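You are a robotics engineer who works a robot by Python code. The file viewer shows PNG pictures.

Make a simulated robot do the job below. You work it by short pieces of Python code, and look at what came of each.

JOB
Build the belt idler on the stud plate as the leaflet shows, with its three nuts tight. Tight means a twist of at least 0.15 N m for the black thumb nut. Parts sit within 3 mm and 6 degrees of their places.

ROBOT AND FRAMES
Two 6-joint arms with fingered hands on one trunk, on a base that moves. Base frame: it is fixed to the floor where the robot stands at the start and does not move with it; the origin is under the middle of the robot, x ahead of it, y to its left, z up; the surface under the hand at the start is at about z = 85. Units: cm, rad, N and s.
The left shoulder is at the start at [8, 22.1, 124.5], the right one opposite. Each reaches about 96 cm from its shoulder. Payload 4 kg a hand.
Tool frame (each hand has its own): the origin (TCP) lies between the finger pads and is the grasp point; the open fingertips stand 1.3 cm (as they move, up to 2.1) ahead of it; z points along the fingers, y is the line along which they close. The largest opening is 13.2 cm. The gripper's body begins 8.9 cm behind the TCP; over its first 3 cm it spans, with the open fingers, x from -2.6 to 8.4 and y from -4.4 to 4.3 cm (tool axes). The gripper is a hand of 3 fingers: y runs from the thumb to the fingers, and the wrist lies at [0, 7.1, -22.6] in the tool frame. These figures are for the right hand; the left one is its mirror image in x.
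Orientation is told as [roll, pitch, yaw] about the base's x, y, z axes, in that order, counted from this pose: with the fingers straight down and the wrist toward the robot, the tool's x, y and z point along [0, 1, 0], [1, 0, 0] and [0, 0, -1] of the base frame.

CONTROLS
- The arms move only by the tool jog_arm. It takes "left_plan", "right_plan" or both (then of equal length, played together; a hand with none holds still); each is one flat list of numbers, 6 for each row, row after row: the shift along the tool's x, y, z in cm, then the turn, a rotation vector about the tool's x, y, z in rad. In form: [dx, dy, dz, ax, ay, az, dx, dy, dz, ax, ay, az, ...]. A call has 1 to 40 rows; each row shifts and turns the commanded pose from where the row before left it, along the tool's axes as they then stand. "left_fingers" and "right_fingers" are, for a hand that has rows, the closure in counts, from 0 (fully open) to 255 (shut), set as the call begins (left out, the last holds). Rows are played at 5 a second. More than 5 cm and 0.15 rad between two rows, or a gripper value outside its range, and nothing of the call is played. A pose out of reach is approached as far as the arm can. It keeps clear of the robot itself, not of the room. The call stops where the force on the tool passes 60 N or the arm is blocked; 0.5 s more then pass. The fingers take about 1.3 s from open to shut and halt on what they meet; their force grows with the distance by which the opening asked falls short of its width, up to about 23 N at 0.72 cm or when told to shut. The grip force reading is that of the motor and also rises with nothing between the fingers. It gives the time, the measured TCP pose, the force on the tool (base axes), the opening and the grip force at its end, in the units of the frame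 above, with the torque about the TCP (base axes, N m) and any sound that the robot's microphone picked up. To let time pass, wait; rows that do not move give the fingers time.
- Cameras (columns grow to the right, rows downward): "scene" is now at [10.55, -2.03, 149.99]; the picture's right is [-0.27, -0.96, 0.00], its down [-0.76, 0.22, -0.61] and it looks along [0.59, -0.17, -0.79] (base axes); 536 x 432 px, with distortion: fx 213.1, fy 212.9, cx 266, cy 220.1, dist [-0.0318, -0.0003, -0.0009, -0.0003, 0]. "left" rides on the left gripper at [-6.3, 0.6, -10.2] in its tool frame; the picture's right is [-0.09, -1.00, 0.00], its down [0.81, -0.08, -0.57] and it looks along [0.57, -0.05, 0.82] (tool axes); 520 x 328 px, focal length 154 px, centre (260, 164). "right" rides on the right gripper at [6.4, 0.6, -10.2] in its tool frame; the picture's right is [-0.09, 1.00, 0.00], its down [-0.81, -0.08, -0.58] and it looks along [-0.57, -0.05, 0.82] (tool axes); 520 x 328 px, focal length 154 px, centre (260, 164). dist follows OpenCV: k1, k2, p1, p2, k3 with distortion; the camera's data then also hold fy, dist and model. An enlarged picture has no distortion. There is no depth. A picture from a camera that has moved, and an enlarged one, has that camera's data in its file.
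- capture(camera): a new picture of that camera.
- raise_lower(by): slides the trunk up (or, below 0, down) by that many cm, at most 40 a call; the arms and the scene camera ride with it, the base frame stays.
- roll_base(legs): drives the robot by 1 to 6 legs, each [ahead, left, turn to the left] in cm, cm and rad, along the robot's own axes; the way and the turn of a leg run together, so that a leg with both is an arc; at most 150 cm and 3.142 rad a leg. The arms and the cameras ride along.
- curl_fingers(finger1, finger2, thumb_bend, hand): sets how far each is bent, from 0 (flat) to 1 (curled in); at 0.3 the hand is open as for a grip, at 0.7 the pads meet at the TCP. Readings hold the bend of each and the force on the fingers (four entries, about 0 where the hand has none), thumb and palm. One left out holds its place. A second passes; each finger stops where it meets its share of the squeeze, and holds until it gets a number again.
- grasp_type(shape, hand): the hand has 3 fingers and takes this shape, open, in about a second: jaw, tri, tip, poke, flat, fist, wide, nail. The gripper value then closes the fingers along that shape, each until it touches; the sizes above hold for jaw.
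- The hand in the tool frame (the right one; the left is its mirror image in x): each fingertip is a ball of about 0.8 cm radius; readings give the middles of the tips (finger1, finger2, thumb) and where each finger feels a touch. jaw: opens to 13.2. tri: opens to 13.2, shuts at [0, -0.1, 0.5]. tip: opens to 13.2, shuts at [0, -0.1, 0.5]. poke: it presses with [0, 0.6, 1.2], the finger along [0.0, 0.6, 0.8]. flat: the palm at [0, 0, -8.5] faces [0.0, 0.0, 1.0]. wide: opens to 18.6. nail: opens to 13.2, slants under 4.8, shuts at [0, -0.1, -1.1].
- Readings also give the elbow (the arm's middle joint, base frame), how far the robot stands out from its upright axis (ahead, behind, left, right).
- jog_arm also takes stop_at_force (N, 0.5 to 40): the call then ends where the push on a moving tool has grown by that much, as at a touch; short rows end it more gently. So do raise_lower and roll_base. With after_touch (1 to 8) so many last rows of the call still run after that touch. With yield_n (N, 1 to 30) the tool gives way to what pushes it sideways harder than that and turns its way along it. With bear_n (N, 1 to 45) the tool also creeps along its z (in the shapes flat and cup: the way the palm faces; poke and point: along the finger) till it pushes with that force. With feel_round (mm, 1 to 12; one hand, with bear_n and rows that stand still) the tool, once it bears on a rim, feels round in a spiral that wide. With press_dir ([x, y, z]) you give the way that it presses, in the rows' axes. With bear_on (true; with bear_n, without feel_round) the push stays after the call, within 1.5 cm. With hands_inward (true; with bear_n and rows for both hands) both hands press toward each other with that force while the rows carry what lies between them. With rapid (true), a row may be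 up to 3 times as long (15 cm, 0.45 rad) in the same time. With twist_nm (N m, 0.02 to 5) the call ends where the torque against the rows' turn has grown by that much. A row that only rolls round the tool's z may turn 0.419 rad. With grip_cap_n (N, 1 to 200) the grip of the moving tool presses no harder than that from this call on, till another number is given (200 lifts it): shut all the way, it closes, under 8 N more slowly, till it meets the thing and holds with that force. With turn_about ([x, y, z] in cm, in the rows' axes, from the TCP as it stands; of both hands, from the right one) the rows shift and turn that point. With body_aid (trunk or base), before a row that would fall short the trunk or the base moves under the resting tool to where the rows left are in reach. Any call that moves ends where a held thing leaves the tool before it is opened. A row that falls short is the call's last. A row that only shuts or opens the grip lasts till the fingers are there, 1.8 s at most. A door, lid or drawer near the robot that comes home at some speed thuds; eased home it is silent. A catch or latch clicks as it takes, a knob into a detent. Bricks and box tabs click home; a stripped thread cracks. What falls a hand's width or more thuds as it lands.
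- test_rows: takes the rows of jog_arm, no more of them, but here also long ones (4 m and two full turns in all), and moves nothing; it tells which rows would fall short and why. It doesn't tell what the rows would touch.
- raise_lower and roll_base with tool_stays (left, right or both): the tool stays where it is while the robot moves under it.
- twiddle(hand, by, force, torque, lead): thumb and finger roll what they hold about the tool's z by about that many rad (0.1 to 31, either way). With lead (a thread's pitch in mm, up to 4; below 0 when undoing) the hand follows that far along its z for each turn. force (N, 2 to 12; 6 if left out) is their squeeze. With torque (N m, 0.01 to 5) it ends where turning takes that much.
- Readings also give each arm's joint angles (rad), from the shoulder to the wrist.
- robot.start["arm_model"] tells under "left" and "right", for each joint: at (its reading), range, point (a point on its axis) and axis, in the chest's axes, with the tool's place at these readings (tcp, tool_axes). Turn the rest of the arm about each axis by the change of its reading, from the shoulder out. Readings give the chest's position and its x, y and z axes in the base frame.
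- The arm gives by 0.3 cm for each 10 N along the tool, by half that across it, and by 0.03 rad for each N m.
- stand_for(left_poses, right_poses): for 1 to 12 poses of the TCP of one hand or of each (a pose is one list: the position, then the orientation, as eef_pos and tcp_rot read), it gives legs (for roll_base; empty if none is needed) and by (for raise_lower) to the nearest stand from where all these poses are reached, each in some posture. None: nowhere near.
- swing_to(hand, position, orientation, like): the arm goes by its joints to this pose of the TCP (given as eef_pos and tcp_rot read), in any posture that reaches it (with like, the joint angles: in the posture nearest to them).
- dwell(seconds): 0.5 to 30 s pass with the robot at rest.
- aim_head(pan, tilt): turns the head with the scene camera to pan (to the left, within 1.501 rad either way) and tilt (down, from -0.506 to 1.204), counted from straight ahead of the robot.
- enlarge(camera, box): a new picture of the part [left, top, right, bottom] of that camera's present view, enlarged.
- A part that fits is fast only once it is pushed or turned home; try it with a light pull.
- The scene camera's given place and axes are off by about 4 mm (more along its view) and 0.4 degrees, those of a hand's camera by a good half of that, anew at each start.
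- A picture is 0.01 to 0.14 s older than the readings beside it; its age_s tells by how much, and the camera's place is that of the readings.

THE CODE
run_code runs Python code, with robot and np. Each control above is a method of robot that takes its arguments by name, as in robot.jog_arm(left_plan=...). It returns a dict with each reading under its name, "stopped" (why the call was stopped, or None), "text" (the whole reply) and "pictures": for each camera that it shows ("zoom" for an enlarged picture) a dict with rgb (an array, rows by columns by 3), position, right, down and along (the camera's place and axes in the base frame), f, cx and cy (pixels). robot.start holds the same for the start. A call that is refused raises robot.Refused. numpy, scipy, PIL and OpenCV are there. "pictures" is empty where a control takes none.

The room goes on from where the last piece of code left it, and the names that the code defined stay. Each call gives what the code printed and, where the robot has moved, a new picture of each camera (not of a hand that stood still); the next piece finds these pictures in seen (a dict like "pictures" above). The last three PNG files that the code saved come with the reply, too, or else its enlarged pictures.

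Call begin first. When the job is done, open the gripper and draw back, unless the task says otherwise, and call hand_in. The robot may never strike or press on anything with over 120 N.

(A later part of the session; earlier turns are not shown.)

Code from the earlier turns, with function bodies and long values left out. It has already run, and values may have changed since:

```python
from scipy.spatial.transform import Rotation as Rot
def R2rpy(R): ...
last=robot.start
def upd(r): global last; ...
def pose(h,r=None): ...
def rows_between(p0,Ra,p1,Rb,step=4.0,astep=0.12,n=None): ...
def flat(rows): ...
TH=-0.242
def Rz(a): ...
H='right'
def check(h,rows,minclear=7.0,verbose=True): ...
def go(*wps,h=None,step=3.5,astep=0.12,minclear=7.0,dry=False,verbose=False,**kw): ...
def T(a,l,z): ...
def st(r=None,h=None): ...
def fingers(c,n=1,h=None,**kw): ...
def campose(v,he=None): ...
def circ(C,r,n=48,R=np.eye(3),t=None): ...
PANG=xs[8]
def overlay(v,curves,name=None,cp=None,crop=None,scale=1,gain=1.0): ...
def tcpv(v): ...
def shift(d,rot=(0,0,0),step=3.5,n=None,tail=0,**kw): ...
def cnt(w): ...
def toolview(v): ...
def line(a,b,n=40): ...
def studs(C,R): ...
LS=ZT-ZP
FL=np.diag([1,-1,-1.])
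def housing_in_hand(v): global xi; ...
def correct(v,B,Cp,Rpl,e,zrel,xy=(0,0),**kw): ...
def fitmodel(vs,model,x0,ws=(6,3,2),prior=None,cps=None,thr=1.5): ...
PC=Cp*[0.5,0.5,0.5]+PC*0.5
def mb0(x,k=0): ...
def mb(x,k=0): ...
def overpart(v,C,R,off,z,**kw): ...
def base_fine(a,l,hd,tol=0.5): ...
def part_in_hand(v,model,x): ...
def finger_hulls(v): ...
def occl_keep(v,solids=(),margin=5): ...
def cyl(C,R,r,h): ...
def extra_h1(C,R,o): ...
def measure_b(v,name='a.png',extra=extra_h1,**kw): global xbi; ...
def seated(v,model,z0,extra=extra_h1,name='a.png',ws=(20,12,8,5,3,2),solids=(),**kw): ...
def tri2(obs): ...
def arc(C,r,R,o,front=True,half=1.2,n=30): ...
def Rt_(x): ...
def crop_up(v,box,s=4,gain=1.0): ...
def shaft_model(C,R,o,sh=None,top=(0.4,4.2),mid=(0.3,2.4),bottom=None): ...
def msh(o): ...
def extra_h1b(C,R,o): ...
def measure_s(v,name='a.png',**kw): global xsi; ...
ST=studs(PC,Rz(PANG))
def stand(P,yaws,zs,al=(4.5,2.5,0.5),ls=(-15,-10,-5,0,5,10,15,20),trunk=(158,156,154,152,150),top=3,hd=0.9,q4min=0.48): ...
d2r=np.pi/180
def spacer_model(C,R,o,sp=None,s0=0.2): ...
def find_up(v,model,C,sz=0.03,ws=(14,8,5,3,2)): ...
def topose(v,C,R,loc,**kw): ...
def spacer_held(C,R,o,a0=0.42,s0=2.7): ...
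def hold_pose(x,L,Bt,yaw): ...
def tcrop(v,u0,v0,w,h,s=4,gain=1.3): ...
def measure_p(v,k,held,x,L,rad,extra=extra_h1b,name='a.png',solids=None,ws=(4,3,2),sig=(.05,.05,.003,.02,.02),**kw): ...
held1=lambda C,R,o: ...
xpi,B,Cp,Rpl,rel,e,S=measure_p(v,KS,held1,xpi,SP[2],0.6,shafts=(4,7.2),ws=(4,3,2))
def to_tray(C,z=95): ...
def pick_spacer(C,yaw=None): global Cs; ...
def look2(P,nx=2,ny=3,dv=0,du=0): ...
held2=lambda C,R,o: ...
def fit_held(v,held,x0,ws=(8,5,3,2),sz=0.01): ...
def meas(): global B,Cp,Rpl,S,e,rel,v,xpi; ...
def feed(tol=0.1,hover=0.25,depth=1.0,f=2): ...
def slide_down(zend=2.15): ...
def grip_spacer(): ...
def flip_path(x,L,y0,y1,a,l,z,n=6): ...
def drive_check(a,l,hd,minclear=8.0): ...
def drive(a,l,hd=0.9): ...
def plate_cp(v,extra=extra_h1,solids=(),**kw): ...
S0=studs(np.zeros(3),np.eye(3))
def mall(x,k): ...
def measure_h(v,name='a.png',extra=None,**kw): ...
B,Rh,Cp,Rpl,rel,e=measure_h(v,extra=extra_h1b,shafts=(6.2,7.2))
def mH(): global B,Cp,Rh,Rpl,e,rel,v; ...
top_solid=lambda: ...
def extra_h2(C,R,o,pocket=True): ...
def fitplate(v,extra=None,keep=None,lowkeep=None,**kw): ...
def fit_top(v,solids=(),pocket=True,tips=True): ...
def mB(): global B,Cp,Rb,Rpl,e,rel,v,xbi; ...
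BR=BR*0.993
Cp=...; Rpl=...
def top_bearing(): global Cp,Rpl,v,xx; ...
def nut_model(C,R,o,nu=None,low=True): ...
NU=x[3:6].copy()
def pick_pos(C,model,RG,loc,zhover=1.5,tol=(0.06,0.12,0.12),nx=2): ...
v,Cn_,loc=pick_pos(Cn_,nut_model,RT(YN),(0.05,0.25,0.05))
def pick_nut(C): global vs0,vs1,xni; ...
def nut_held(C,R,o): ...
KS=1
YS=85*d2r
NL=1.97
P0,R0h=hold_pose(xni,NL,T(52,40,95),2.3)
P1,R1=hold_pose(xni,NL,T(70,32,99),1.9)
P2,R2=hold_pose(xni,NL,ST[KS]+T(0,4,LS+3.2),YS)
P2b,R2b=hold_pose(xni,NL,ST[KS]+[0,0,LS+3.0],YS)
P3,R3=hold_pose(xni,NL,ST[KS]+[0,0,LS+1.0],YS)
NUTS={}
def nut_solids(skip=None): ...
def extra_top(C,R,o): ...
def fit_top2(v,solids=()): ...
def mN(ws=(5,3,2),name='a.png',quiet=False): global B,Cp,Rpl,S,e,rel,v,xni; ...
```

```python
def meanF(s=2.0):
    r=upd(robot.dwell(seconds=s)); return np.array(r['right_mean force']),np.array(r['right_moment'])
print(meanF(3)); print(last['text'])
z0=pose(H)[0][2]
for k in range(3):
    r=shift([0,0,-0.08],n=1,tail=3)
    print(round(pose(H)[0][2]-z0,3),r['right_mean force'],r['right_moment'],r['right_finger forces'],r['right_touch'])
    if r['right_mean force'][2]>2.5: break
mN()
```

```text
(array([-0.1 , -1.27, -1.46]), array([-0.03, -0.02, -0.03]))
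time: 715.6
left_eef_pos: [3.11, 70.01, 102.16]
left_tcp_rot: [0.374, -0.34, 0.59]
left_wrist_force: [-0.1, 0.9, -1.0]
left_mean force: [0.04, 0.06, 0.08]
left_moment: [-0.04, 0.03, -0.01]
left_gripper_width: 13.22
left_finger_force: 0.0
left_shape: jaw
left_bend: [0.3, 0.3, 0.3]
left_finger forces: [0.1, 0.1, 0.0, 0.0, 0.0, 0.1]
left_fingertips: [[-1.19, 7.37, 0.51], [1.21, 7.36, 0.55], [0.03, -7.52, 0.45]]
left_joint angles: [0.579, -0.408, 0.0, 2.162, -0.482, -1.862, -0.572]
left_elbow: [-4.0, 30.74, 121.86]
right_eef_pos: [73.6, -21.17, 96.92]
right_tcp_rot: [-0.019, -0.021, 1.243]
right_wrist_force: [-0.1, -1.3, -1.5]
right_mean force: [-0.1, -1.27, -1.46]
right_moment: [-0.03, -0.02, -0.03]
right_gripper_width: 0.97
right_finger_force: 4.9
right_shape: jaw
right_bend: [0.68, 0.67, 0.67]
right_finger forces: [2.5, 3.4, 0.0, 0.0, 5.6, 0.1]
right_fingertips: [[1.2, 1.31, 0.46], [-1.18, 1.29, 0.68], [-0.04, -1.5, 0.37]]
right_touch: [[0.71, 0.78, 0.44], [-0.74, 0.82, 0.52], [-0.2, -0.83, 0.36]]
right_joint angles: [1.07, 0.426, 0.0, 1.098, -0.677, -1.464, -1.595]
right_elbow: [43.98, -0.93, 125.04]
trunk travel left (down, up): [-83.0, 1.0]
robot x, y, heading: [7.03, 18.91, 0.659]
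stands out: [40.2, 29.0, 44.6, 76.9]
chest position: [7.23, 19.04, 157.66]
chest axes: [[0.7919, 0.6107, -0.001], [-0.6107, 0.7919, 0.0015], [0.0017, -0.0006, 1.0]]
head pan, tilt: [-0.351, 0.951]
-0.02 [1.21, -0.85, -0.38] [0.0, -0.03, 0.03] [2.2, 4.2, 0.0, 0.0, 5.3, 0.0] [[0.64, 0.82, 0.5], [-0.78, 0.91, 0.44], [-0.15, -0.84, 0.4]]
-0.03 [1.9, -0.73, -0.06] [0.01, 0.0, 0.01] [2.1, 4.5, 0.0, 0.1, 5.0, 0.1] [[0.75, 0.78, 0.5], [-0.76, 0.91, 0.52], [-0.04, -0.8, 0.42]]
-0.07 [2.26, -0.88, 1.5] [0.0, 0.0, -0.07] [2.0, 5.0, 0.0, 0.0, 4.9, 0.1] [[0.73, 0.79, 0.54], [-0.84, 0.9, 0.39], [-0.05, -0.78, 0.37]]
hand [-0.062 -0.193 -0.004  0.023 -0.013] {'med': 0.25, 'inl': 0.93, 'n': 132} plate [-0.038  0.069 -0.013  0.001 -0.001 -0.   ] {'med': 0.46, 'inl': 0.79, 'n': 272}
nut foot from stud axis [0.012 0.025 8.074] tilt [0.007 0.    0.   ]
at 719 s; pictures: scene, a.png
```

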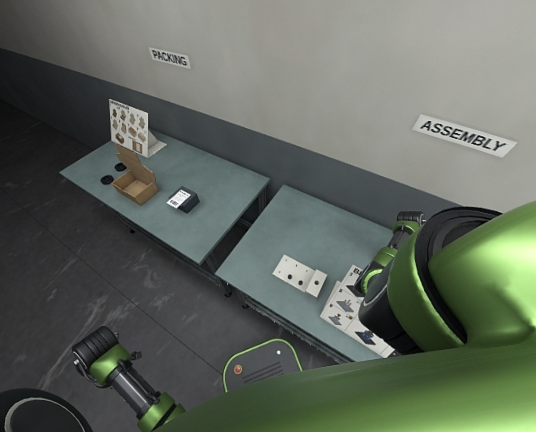

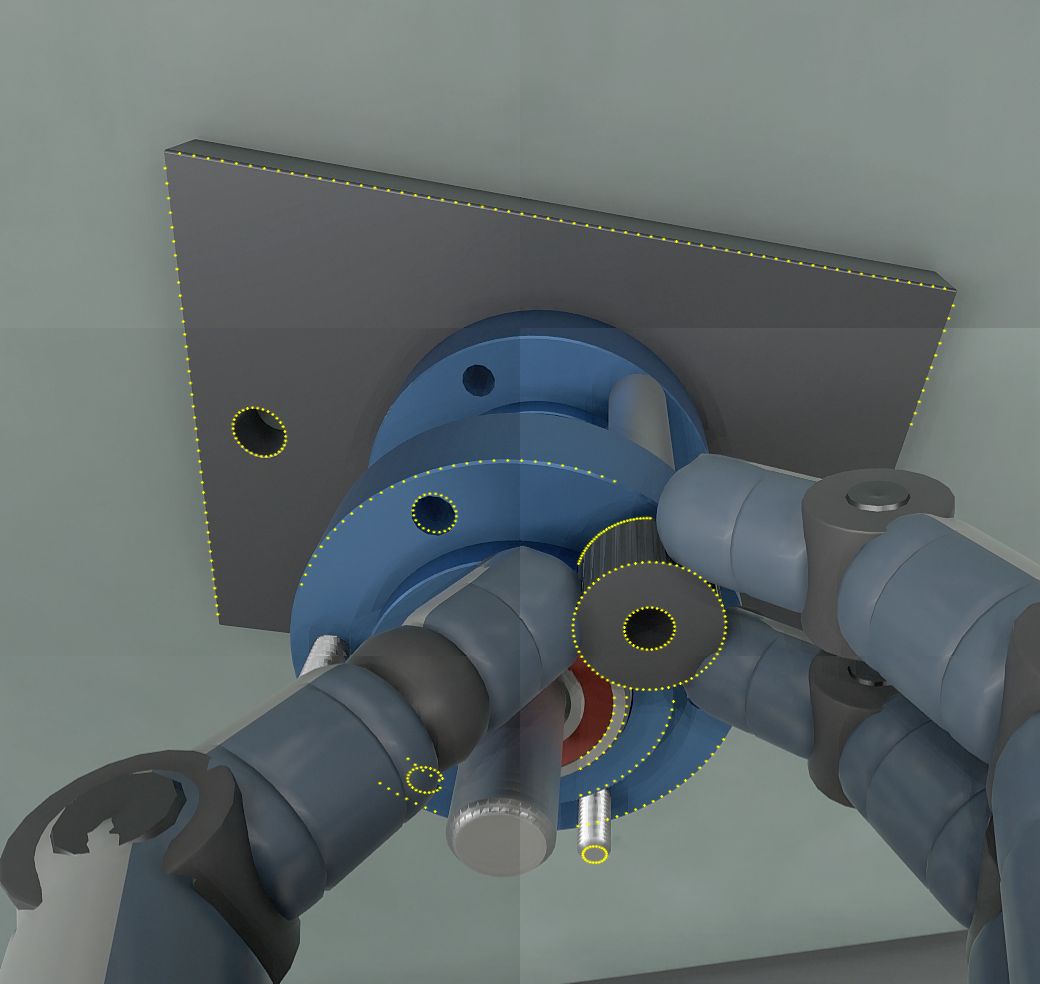

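```python
def yawT(): 
    e=R2rpy(pose(H)[1]); return (e[2]-TH+np.pi)%(2*np.pi)-np.pi
def turn_rows(dth,loc=(-0.05,0.19,0.0),da=0.1,dz=0.0):
    """turn about the vertical through the tool point loc; dth<0 = clockwise from above"""
    p,R=pose(H); C=p+R@np.array(loc); n=int(max(1,np.ceil(abs(dth)/da))); rows=[]
    for k in range(n):
        Q=Rz(dth/n); pn=C+Q@(p-C)+[0,0,dz/n]; Rn=Q@R; C=C+[0,0,dz/n]
        rows+=rows_between(p,R,pn,Rn,n=1); p,R=pn,Rn
    return rows
def turn(dth,loc=(-0.05,0.19,0.0),da=0.1,dz=0.0,tail=0,**kw):
    rows=turn_rows(dth,loc,da,dz)+[[0]*6]*tail
    if not check(H,rows,7.0,False): raise RuntimeError('path check failed')
    r=upd(robot.jog_arm(right_plan=flat(rows),**kw))
    if r['stopped']: print('STOPPED',r['stopped'])
    return r
r=shift([0.02,-0.01,0.04],n=1,tail=3); st()
for k in range(3):
    r=turn(-0.28,da=0.07,tail=3); st(); print(r['right_mean force'],r['right_touch'])
    if np.linalg.norm(r['right_mean force'])>6: break
mN()
```

```text
t 719.6 T [76.645 -2.804 96.83 ] rp [-0.019 -0.021] yawT 1.483 F [0.2, -2.5, 1.0] M [-0.04, 0.0, -0.03] w 0.98 gf [2.0, 3.7, 0.0, 0.1, 6.4, 0.0] stop: None
t 721.1 T [76.609 -2.782 96.82 ] rp [-0.02 -0.02] yawT 1.201 F [-0.1, -1.6, 0.6] M [-0.01, 0.0, 0.03] w 0.97 gf [1.9, 4.2, 0.1, 0.0, 5.3, 0.1] stop: None
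[0.75, -1.32, 1.45] [[0.6, 0.83, 0.52], [-0.79, 0.82, 0.51], [-0.13, -0.84, 0.43]]
t 722.6 T [76.497 -2.789 96.74 ] rp [-0.019 -0.02 ] yawT 0.922 F [2.4, 0.2, 0.4] M [-0.01, 0.03, 0.01] w 0.96 gf [2.2, 4.8, 0.0, 0.0, 4.3, 0.0] stop: None
[1.68, -0.93, 0.93] [[0.71, 0.84, 0.63], [-0.72, 0.9, 0.44], [-0.11, -0.76, 0.37]]
t 724.1 T [76.51  -2.755 96.75 ] rp [-0.015 -0.013] yawT 0.642 F [-0.2, 0.9, -1.5] M [0.02, 0.04, -0.01] w 1.01 gf [3.7, 3.7, 0.1, 0.0, 5.5, 0.1] stop: None
[-0.71, 1.74, -0.18] [[0.75, 0.83, 0.62], [-0.81, 0.75, 0.55], [-0.07, -0.86, 0.38]]
hand [-0.    -0.201 -0.035  0.015 -0.01 ] {'med': 0.23, 'inl': 0.95, 'n': 128} plate [ 0.062  0.115  0.067 -0.    -0.     0.   ] {'med': 0.26, 'inl': 0.86, 'n': 257}
nut foot from stud axis [0.001 0.022 8.029] tilt [ 0.005 -0.001  0.   ]
at 725 s; pictures: scene, right, a.png
```

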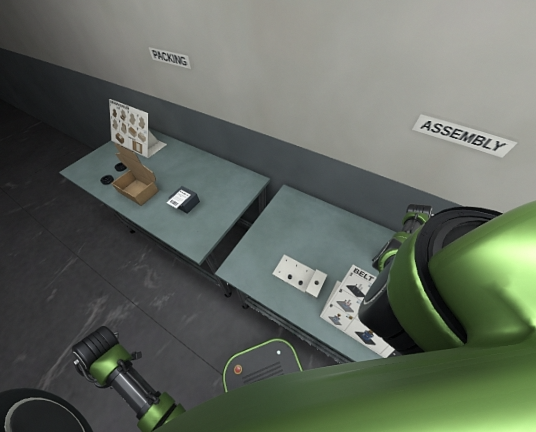

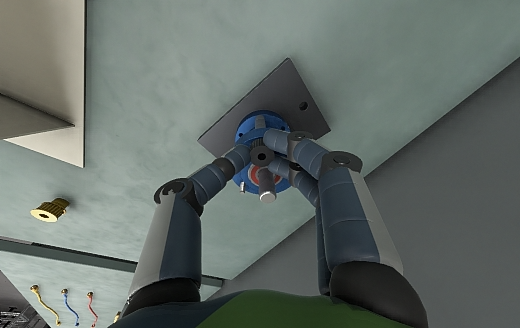

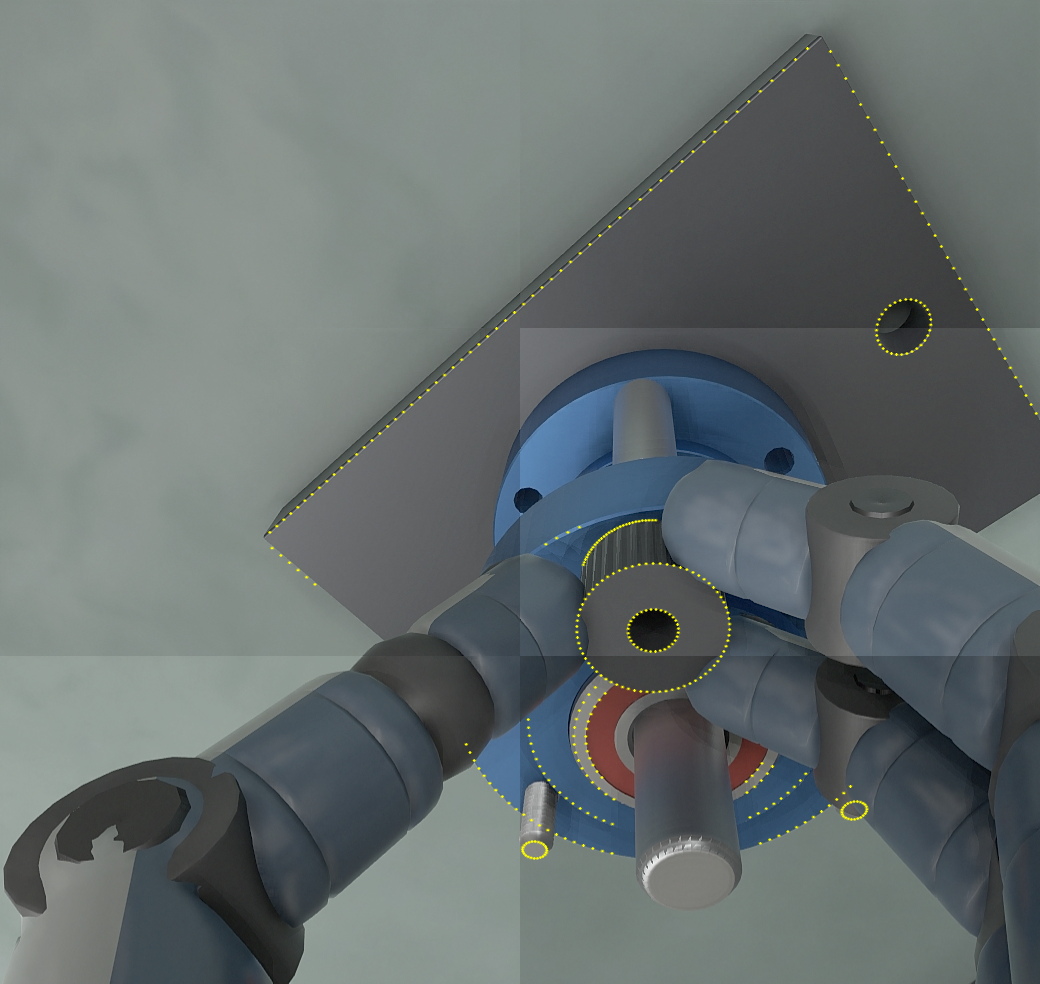

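```python
r=fingers(cnt(2.1)); st(); print(r['right_fingertips'])
r=turn(1.50-yawT(),da=0.14,stop_at_force=4); st()
mN()
```

```text
t 725.6 T [76.551 -2.838 96.78 ] rp [-0.017 -0.013] yawT 0.642 F [1.1, 0.9, -0.2] M [0.04, -0.02, 0.05] w 1.86 gf [0.0, 0.0, 0.0, 0.1, 0.0, 0.0] stop: None
[[1.16, 1.73, 0.61], [-1.24, 1.75, 0.54], [0.02, -1.89, 0.48]]
t 727.6 T [76.543 -2.932 96.69 ] rp [-0.019 -0.013] yawT 1.501 F [-0.8, 0.2, -0.1] M [0.0, 0.01, -0.01] w 1.92 gf [0.0, 0.1, 0.0, 0.1, 0.0, 0.0] stop: None
hand [ 0.015 -0.142  0.063  0.012 -0.011] {'med': 0.2, 'inl': 0.98, 'n': 133} plate [0.033 0.09  0.028 0.002 0.    0.002] {'med': 0.41, 'inl': 0.89, 'n': 283}
nut foot from stud axis [ 0.004 -0.013  8.052] tilt [0.01  0.001 0.   ]
at 728 s; pictures: scene, right, a.png
```

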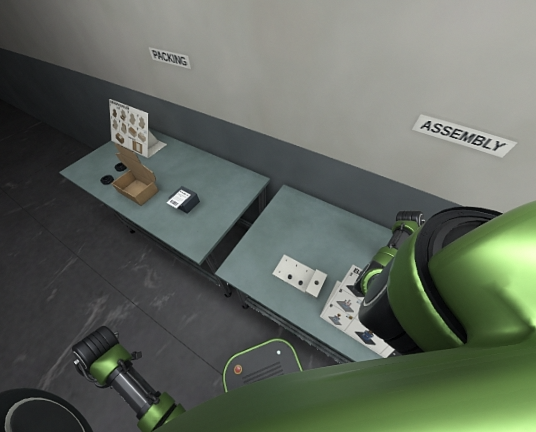

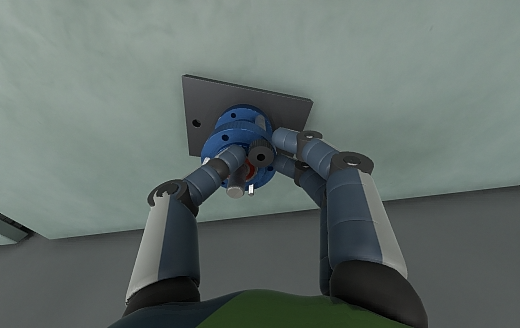

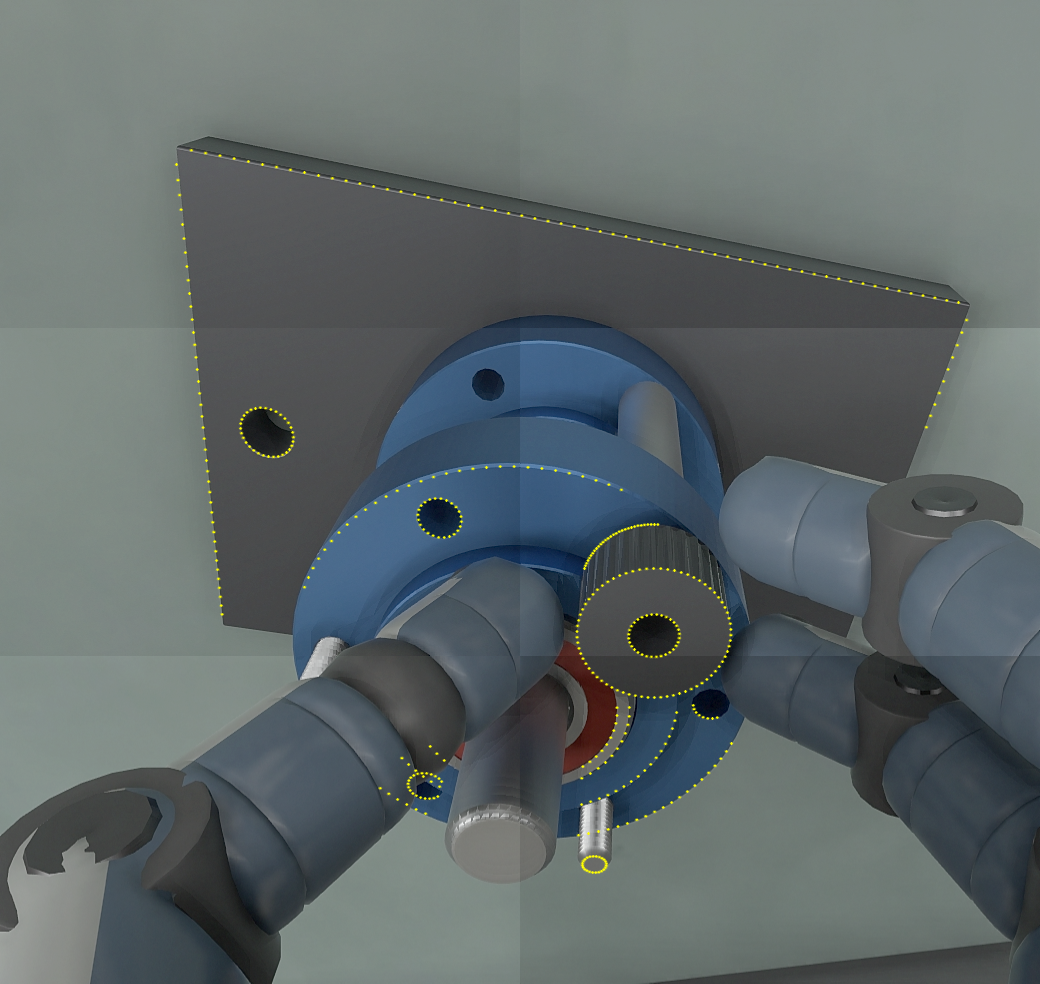

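```python
import io,contextlib,time
def quiet(f,*a,**k):
    with contextlib.redirect_stdout(io.StringIO()): return f(*a,**k)
def recenter(zmin=9.85,tol=0.06,loc=(0.0,0.22),it=2):
    for k in range(it+1):
        quiet(mN,name=None)
        p,R=tcpv(v); zt=(Rpl.T@(p-Cp))[2]
        top=rel[2]+NL; zwant=max(top+0.03,zmin)
        d=np.array([xni[0]-loc[0],-xni[1]-loc[1],zt-zwant])
        if (np.abs(d)<tol).all() or k==it: break
        if np.abs(d).max()>0.6: raise RuntimeError('large correction %s'%d)
        upd(robot.jog_arm(right_plan=[float(x) for x in d*0.85]+[0]*9))
    return d,zt
def close_nut(cap=5,need=1.2):
    r=fingers(255,grip_cap_n=cap)
    for k in range(5):
        ff=r['right_finger forces']
        if min(ff[0],ff[1],ff[4])>need: break
        r=upd(robot.dwell(seconds=0.5))
    return r
TURNED={0:0.0,1:0.84,2:0.0}
def stroke(y0,y1,cap=5,twist=0.12,wopen=2.15,da=0.1):
    d,zt=recenter(); foot=rel[2]; pl=Rot.from_matrix(Rpl@Rz(PANG).T).as_rotvec()[2]
    r=close_nut(cap); ff=r['right_finger forces']; ya=yawT()
    r=turn(y1-ya,loc=(0,0.22,0),da=da,twist_nm=twist,tail=2); yb=yawT(); stp=r['stopped']
    F=r.get('right_mean force'); M=r['right_moment']
    TURNED[KS]+=ya-yb
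    print('foot %.3f'%foot,'off',d.round(2),'zt %.2f'%zt,'plate %.3f'%pl,(Cp-PC).round(2),'ff',[ff[0],ff[1],ff[4]],'turn %.2f tot %.2f'%(ya-yb,TURNED[KS]),'F',F,'Mz',M[2],stp or '',r.get('sound',''))
    if stp: return r
    fingers(cnt(wopen))
    r=turn(y0-yawT(),loc=(0,0.22,0),da=0.14,stop_at_force=4)
    return r
t0=time.time()
for k in range(6):
    r=stroke(1.50,0.62)
    if r['stopped']: break
mN(); print(time.time()-t0)
```

```text
foot 8.090 off [ 0.01 -0.07 -0.  ] zt 10.09 plate 0.001 [-0.09 -0.06  0.08] ff [2.5, 2.2, 4.4] turn 0.89 tot 1.73 F [0.12, 2.16, 0.08] Mz 0.0  
foot 7.504 off [-0.13 -0.08 -0.01] zt 9.84 plate -0.001 [-0.01  0.06  0.12] ff [1.5, 2.7, 1.6] turn 0.87 tot 2.60 F [-0.65, 4.57, 0.42] Mz 0.06  
foot 7.581 off [-0.09 -0.12  0.03] zt 9.88 plate 0.001 [0.05 0.11 0.06] ff [4.0, 2.0, 6.1] turn 0.88 tot 3.48 F [-5.55, 3.22, 1.42] Mz 0.06  
foot 7.458 off [-0.14 -0.14 -0.02] zt 9.83 plate -0.002 [-0.09  0.06  0.06] ff [2.4, 3.8, 10.2] turn 0.88 tot 4.35 F [-2.65, 0.05, -0.23] Mz 0.01  
STOPPED stopped in row 7 (right hand): the force on the tool changed by as much as was asked; the commanded pose now lies on the row's line, as far along as the tool got
hand [-0.217 -0.082 -0.609 -0.142  0.043] {'med': 0.76, 'inl': 0.66, 'n': 62} plate [ 0.081  0.145  0.066  0.001 -0.001  0.   ] {'med': 0.29, 'inl': 0.87, 'n': 267}
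nut foot from stud axis [0.096 0.872 7.398] tilt [0.023 0.172 0.   ]
250.363379240036
at 776 s; pictures: scene, right, a.png
```

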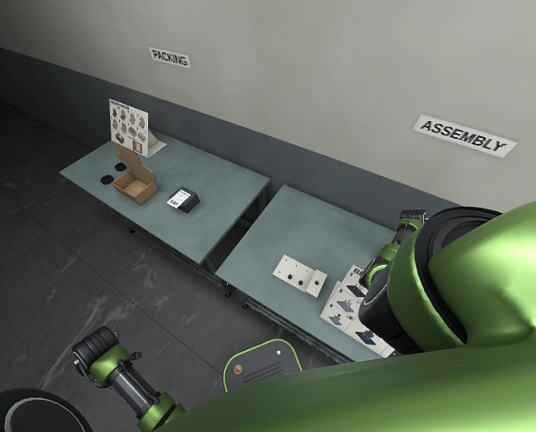

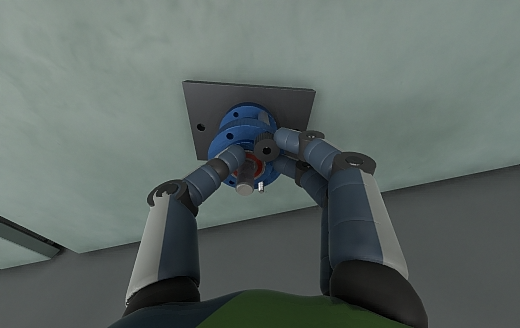

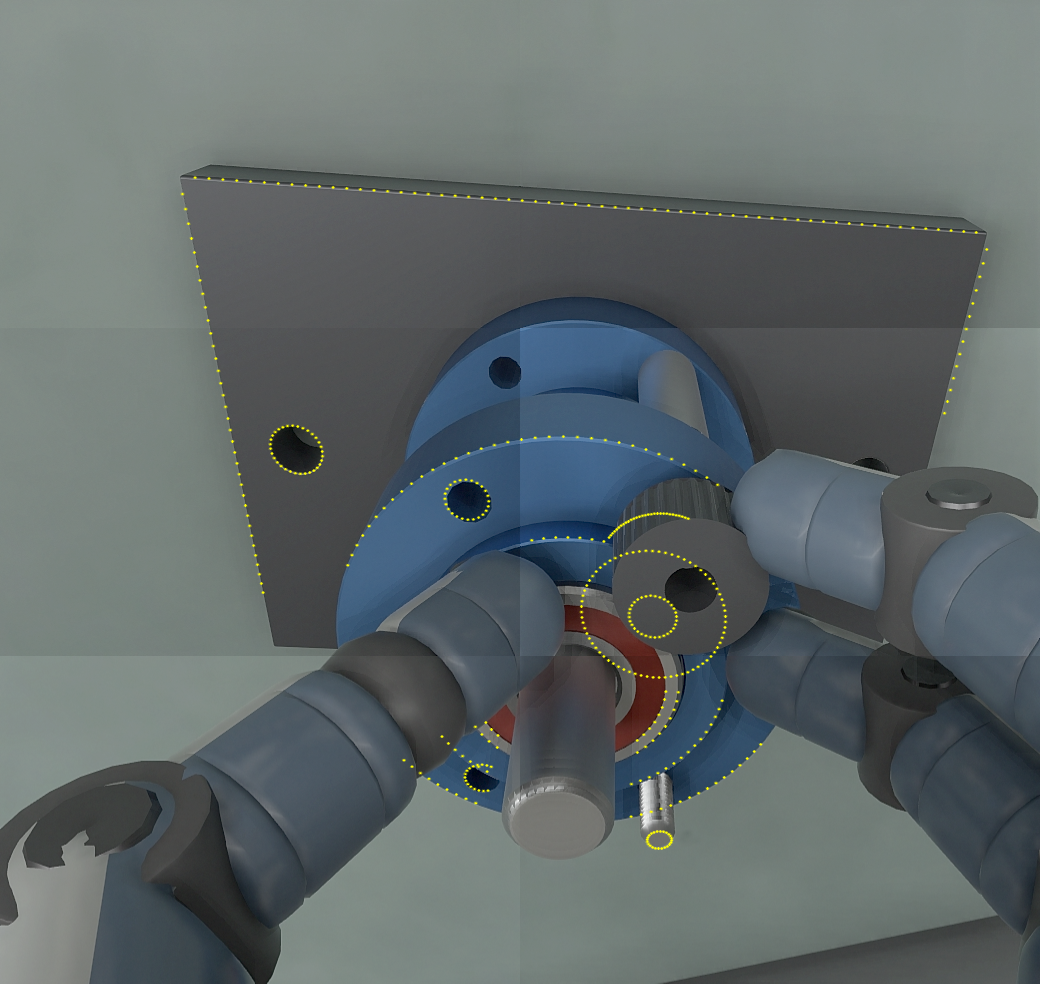

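```python
def nut_on(C,R,o):
    ro,ri,L=NU; Z=R[:,2]; d=R.T@(o-(C-Z*L)); a=np.arctan2(d[1],d[0])
    return [(circ(C,ro,72,R),True),(circ(C,ri,32,R),True),(circ(C-Z*L,ro,R=R,t=a+np.linspace(-0.1,0.9,20)),False)]
FOOT={0:8.06,1:8.0,2:8.06}
def mS(name='a.png',nx=2,ny=3):
    global v,Cp,Rpl,S,nutloc,ztcp,ninfo,nfit
    v=look2(pose(H)[0],nx,ny,-22,-20); S=S0[KS]
    Cp,Rpl,mod,xx,info2=fit_top2(v,[cyl(ST[KS]+[0,0,FOOT[KS]+NL],np.eye(3),1.15,NL)]+nut_solids(KS))
    o=campose(v)[0]; top=lambda x: Cp+Rpl@(np.array([S[0],S[1],0])+[x[0],x[1],x[2]+NL])
    x0=np.array([0,0,FOOT[KS]])
    nfit,ninfo=fitmodel(v,lambda x,k_:nut_on(top(x),Rpl,o),x0,ws=(8,5,3,2),thr=0.6,prior=(x0,np.array([.02,.02,.15])))
    p,R=tcpv(v); nutloc=R.T@(top([0,0,nfit[2]])-p); ztcp=(Rpl.T@(p-Cp))[2]
    if ninfo['inl']>0.85: FOOT[KS]=float(nfit[2])
    print('nut',nfit,ninfo,'in tool',nutloc,'ztcp %.2f'%ztcp,'plate',xx,info2)
    if name: overlay(v,mod+nut_on(top(nfit),Rpl,o),name,gain=1.5)
print(S0); mS(); st()
```

```text
[[-1.554  2.691  0.   ]
 [-1.554 -2.691  0.   ]
 [ 3.107  0.     0.   ]]
nut [0.02  0.007 7.997] {'med': 0.25, 'inl': 0.96, 'n': 123} in tool [ 0.517  0.637 -0.012] ztcp 9.94 plate [ 0.084  0.146  0.054  0.001 -0.     0.   ] {'med': 0.27, 'inl': 0.87, 'n': 269}
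t 776.0 T [77.017 -3.433 96.78 ] rp [-0.01  -0.026] yawT 1.386 F [1.1, 7.5, 0.7] M [0.05, 0.02, -0.02] w 2.27 gf [6.6, 0.0, 0.0, 0.1, 0.1, 0.0] stop: None
at 776 s; pictures: scene, a.png
```

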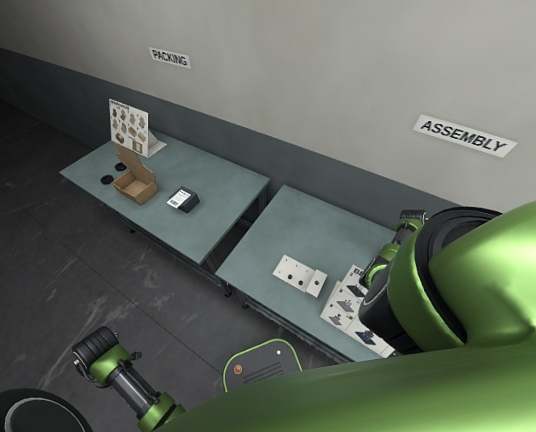

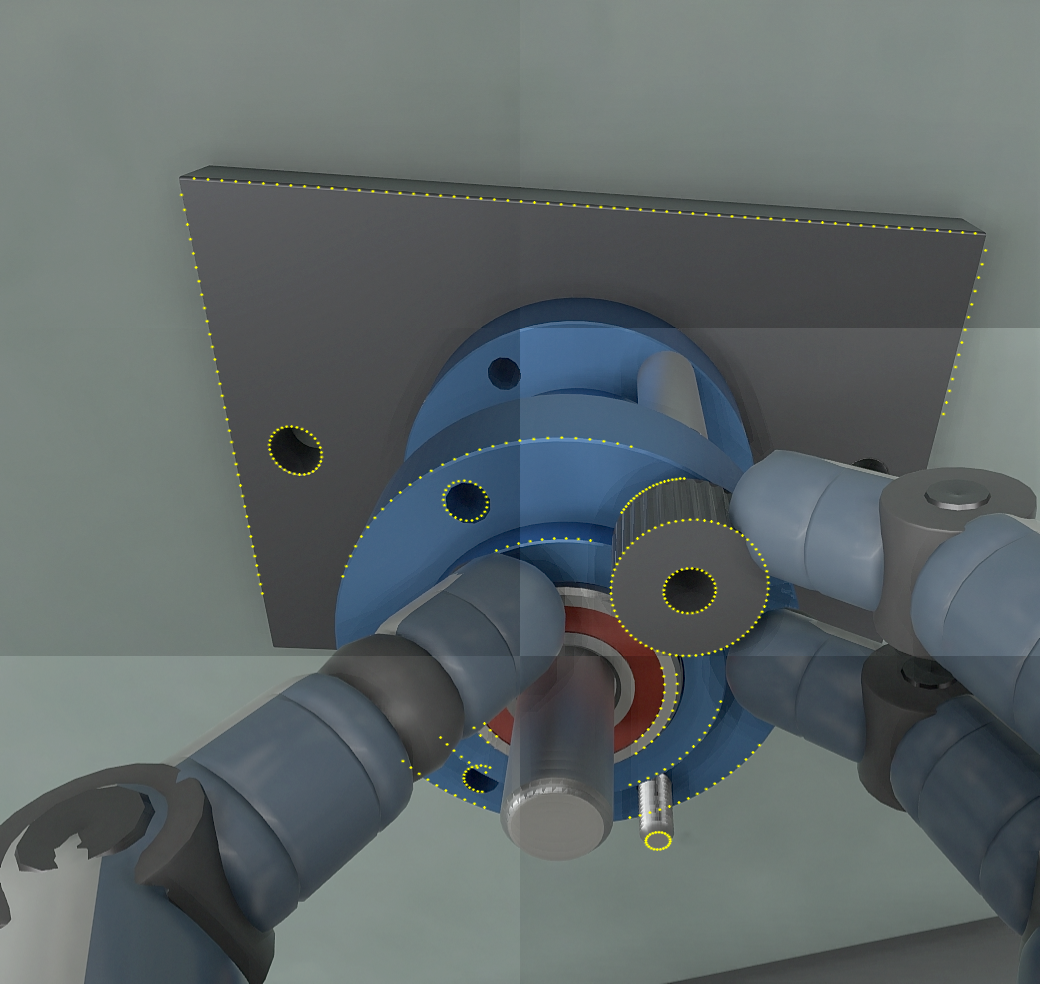

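```python
def recenter(zmin=9.87,tol=0.09,loc=(0.0,0.22),it=2,maxd=0.5):
    for k in range(it+1):
        quiet(mS,name=None)
        zwant=max(FOOT[KS]+NL+0.0,zmin)
        d=np.array([nutloc[0]-loc[0],nutloc[1]-loc[1],ztcp-zwant])
        if (np.abs(d)<tol).all() or k==it: break
        if np.abs(d).max()>maxd: raise RuntimeError('large correction %s'%d)
        upd(robot.jog_arm(right_plan=[float(x) for x in d*0.9]+[0]*9))
    return d,ztcp
def stroke(y0,y1,cap=5,twist=0.12,wopen=2.25,da=0.1,look=True,back=True):
    if look:
        d,zt=recenter(); pl=Rot.from_matrix(Rpl@Rz(PANG).T).as_rotvec()[2]
        s='foot %.3f inl %.2f off %s zt %.2f plate %.3f %s'%(nfit[2],ninfo['inl'],d.round(2),zt,pl,(Cp-PC).round(2))
    else: s='-'
    r=close_nut(cap); ff=r['right_finger forces']; ya=yawT()
    r=turn(y1-ya,loc=(0,0.22,0),da=da,twist_nm=twist,tail=2); yb=yawT(); stp=r['stopped']
    F=r.get('right_mean force'); M=r['right_moment']
    TURNED[KS]+=ya-yb
    print(s,'ff',[ff[0],ff[1],ff[4]],'turn %.2f tot %.2f'%(ya-yb,TURNED[KS]),'F',F,'Mz',M[2],stp or '',[(k,r[k]) for k in r if 'sound' in k or 'hear' in k])
    if stp or not back: return r
    fingers(cnt(wopen))
    r=turn(y0-yawT(),loc=(0,0.22,0),da=0.14,stop_at_force=4)
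    return r
t0=time.time()
print(recenter(maxd=0.7)); st()
turn(1.5-yawT(),loc=(0,0.22,0),stop_at_force=4)
for k in range(3):
    r=stroke(1.50,0.62)
    if r['stopped']: break
mS(); print(time.time()-t0)
```

```text
(array([0.111, 0.068, 0.051]), np.float64(10.032830127157462))
t 779.7 T [76.654 -3.008 96.84 ] rp [-0.009 -0.025] yawT 1.383 F [-0.6, 0.4, 0.1] M [-0.01, -0.02, -0.03] w 2.02 gf [0.1, 0.1, 0.0, 0.0, 0.0, 0.0] stop: None
foot 8.011 inl 0.98 off [-0.01 -0.06 -0.03] zt 9.95 plate -0.000 [-0.04  0.   -0.01] ff [2.2, 2.3, 6.4] turn 0.88 tot 5.24 F [-1.36, -0.18, 0.26] Mz -0.01  []
foot 8.016 inl 0.96 off [ 0.01  0.06 -0.04] zt 9.95 plate 0.000 [ 0.01 -0.    0.18] ff [2.6, 3.2, 4.9] turn 0.88 tot 6.12 F [-0.26, -0.29, -0.28] Mz -0.01  []
foot 7.994 inl 0.98 off [ 0.07 -0.01 -0.03] zt 9.94 plate -0.001 [-0.04 -0.01  0.17] ff [2.4, 2.1, 5.5] turn 0.88 tot 7.00 F [-1.03, 0.64, 0.28] Mz 0.02  []
nut [0.041 0.013 7.934] {'med': 0.24, 'inl': 0.97, 'n': 124} in tool [ 0.056  0.339 -0.116] ztcp 9.78 plate [ 0.041 -0.043 -0.024  0.001 -0.001 -0.001] {'med': 0.44, 'inl': 0.82, 'n': 282}
134.95078444480896
at 806 s; pictures: scene, right, a.png
```

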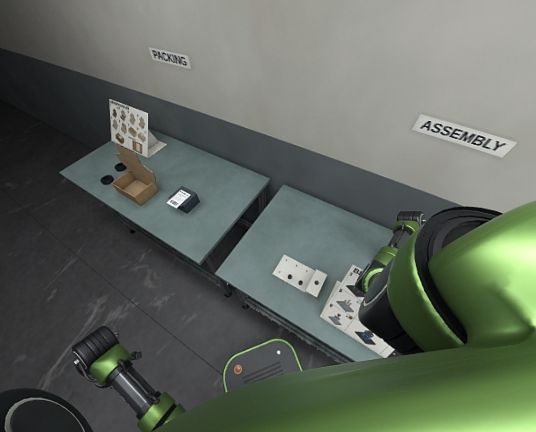

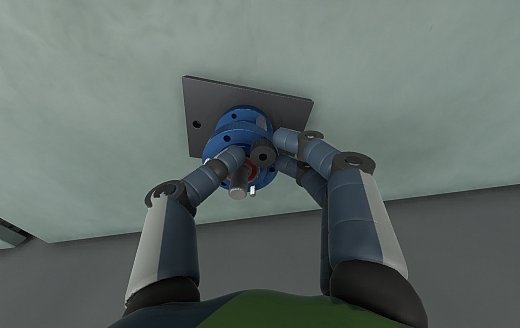

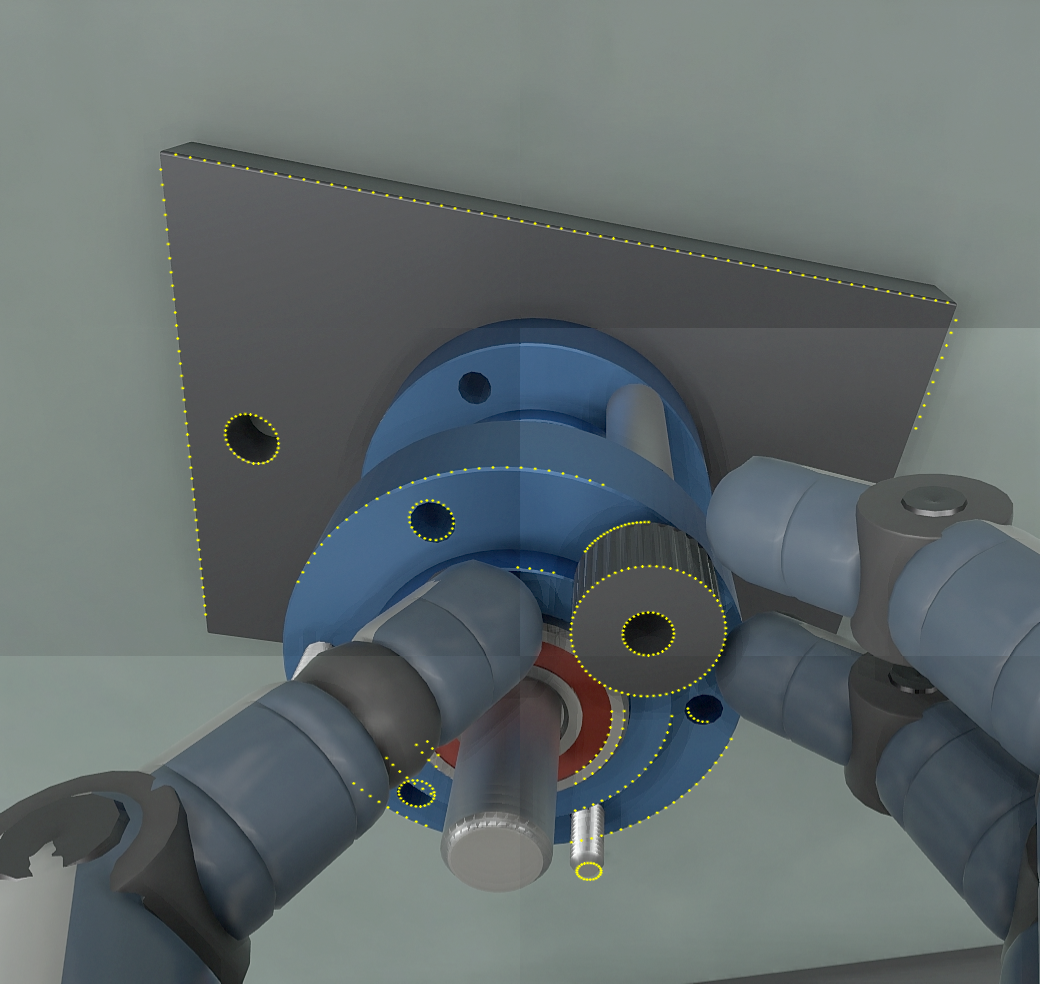

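```python
t0=time.time()
for k in range(8):
    r=stroke(1.50,0.62)
    if r['stopped']: break
mS(); st(); print(time.time()-t0)
```

```text
foot 7.959 inl 0.98 off [ 0.02 -0.02 -0.01] zt 9.92 plate -0.000 [-0.03  0.01  0.06] ff [2.0, 3.1, 5.7] turn 0.88 tot 7.88 F [-0.35, 0.02, -1.0] Mz 0.02  []
foot 7.944 inl 0.98 off [ 0.05  0.05 -0.03] zt 9.88 plate 0.001 [-0.02 -0.03  0.16] ff [2.3, 1.7, 3.1] turn 0.86 tot 8.75 F [0.32, -1.58, 0.96] Mz -0.01  []
foot 7.927 inl 0.98 off [ 0.06  0.07 -0.04] zt 9.86 plate 0.000 [-0.   -0.    0.01] ff [2.0, 2.3, 4.7] turn 0.88 tot 9.62 F [-0.83, -0.26, 0.07] Mz -0.01  []
foot 7.916 inl 0.98 off [0.01 0.04 0.  ] zt 9.89 plate 0.000 [0.13 0.04 0.06] ff [2.2, 1.5, 3.9] turn 0.88 tot 10.50 F [-2.29, 0.15, 0.55] Mz 0.02  []
foot 7.888 inl 0.98 off [ 0.05  0.08 -0.08] zt 9.79 plate -0.001 [-0.06 -0.07  0.11] ff [2.8, 1.8, 3.6] turn 0.88 tot 11.38 F [-0.02, 3.56, 0.04] Mz 0.04  []
foot 7.908 inl 0.96 off [-0.04  0.05 -0.06] zt 9.82 plate 0.001 [ 0.01  0.09 -0.01] ff [2.0, 2.3, 3.6] turn 0.88 tot 12.26 F [-0.68, 0.96, 0.0] Mz 0.05  []
foot 7.862 inl 0.94 off [ 0.01  0.06 -0.05] zt 9.82 plate -0.001 [-0.03 -0.01  0.16] ff [2.6, 2.6, 4.6] turn 0.88 tot 13.14 F [1.16, 1.28, 0.03] Mz 0.01  []
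foot 7.883 inl 0.95 off [-0.03 -0.01  0.01] zt 9.88 plate -0.001 [-0.02  0.01  0.1 ] ff [1.5, 2.7, 3.8] turn 0.88 tot 14.02 F [0.92, 2.07, -0.41] Mz 0.02  []
nut [0.029 0.011 7.852] {'med': 0.24, 'inl': 0.96, 'n': 122} in tool [0.    0.369 0.011] ztcp 9.82 plate [-0.085  0.085  0.087  0.001 -0.001 -0.002] {'med': 0.4, 'inl': 0.83, 'n': 278}
t 870.5 T [76.635 -3.136 96.54 ] rp [-0.017 -0.035] yawT 1.499 F [-1.4, 0.7, -0.1] M [-0.03, 0.0, -0.02] w 2.13 gf [0.1, 0.0, 0.0, 0.1, 1.4, 0.0] stop: None
316.0770800113678
at 871 s; pictures: scene, a.png
```

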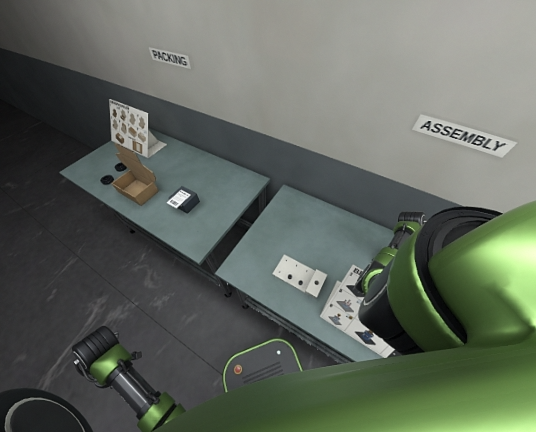

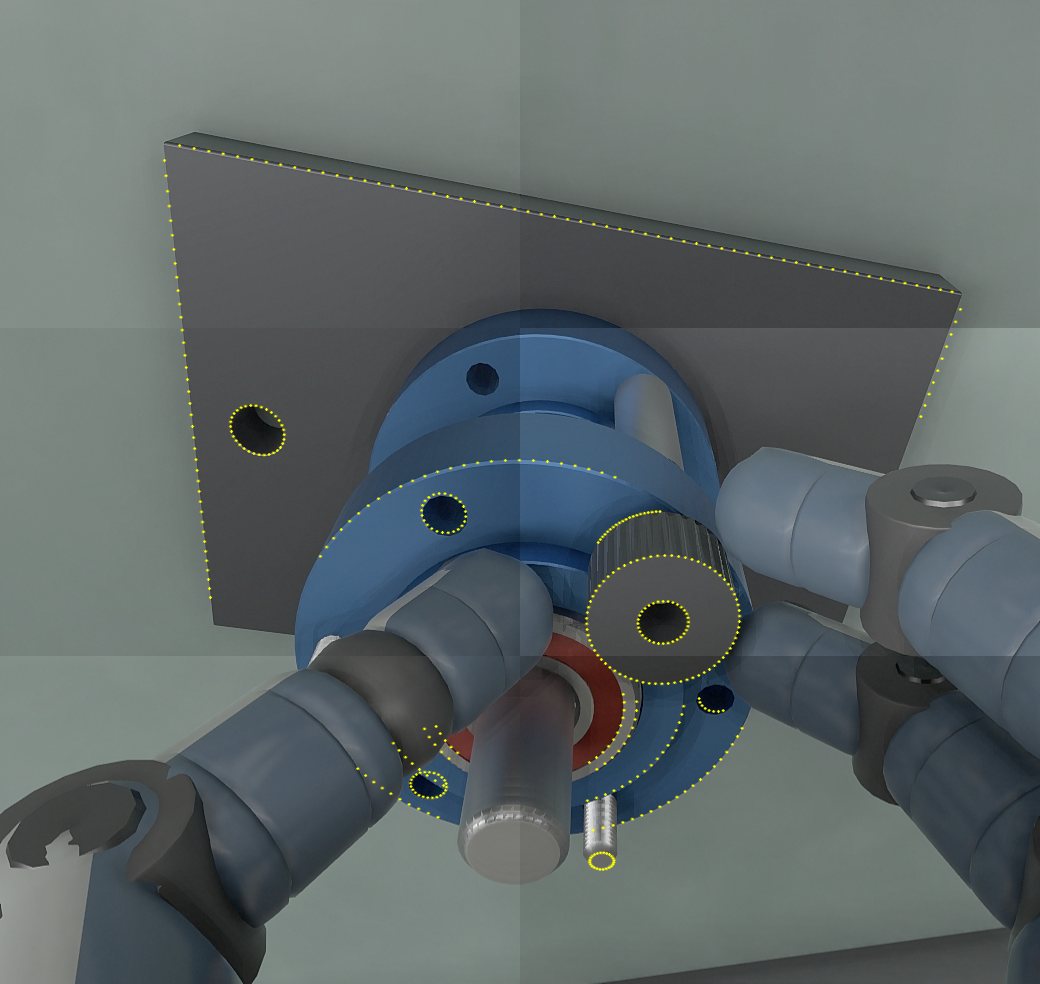

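```python
t0=time.time()
turn(1.45-yawT(),loc=(0,0.22,0))
for k in range(9):
    r=stroke(1.45,0.62)
    if r['stopped']: break
mS(); st(); print(time.time()-t0)
```

```text
foot 7.823 inl 0.62 off [ 0.23  0.16 -0.19] zt 9.68 plate -0.001 [-0.07  0.12  0.19] ff [1.5, 3.1, 4.4] turn 0.84 tot 14.86 F [-0.62, -0.23, -0.29] Mz 0.0  []
foot 7.843 inl 0.97 off [ 0.02 -0.03 -0.03] zt 9.84 plate 0.001 [-0.08  0.01  0.16] ff [1.3, 2.1, 3.8] turn 0.83 tot 15.68 F [0.34, 0.52, 0.04] Mz -0.01  []
foot 7.842 inl 0.96 off [-0.06 -0.03  0.09] zt 9.96 plate -0.001 [-0.12 -0.05  0.03] ff [2.1, 3.8, 6.3] turn 0.83 tot 16.51 F [0.45, 2.57, 0.81] Mz 0.02  []
foot 7.831 inl 0.98 off [ 0.02 -0.04 -0.03] zt 9.84 plate -0.001 [0.06 0.09 0.13] ff [1.8, 2.0, 4.9] turn 0.83 tot 17.33 F [-0.04, 0.73, 0.02] Mz -0.02  []
foot 7.824 inl 0.94 off [ 0.08 -0.04 -0.05] zt 9.82 plate -0.001 [-0.07  0.12  0.04] ff [2.7, 1.3, 3.0] turn 0.83 tot 18.16 F [2.27, 0.66, 1.3] Mz -0.02  []
foot 7.811 inl 0.96 off [ 0.01  0.08 -0.06] zt 9.81 plate 0.000 [-0.05  0.01  0.06] ff [1.5, 2.8, 3.4] turn 0.82 tot 18.98 F [0.36, 0.5, 0.38] Mz 0.01  []
foot 7.795 inl 0.96 off [ 0.05 -0.    0.01] zt 9.88 plate -0.001 [-0.03 -0.    0.12] ff [1.6, 1.4, 3.7] turn 0.81 tot 19.79 F [-0.25, -0.38, 0.36] Mz 0.01  []
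foot 7.789 inl 0.93 off [0.07 0.01 0.  ] zt 9.87 plate 0.000 [ 0.01 -0.1   0.1 ] ff [1.4, 2.1, 4.5] turn 0.82 tot 20.61 F [0.34, 1.34, -0.55] Mz 0.02  []
foot 7.761 inl 0.95 off [-0.08  0.03  0.04] zt 9.91 plate 0.000 [-0.01  0.03  0.04] ff [1.5, 1.8, 3.4] turn 0.82 tot 21.44 F [-0.97, 2.96, 0.33] Mz 0.03  []
nut [0.014 0.009 7.759] {'med': 0.25, 'inl': 0.97, 'n': 122} in tool [-0.058  0.29   0.117] ztcp 9.83 plate [-0.061  0.015  0.006  0.001 -0.001 -0.   ] {'med': 0.43, 'inl': 0.84, 'n': 282}
t 946.2 T [76.535 -3.068 96.52 ] rp [-0.026 -0.051] yawT 1.449 F [0.2, -0.2, 0.2] M [0.01, -0.01, 0.01] w 2.08 gf [0.0, 0.0, 0.1, 0.0, 0.0, 0.0] stop: None
365.3102445602417
at 946 s; pictures: scene, a.png
```

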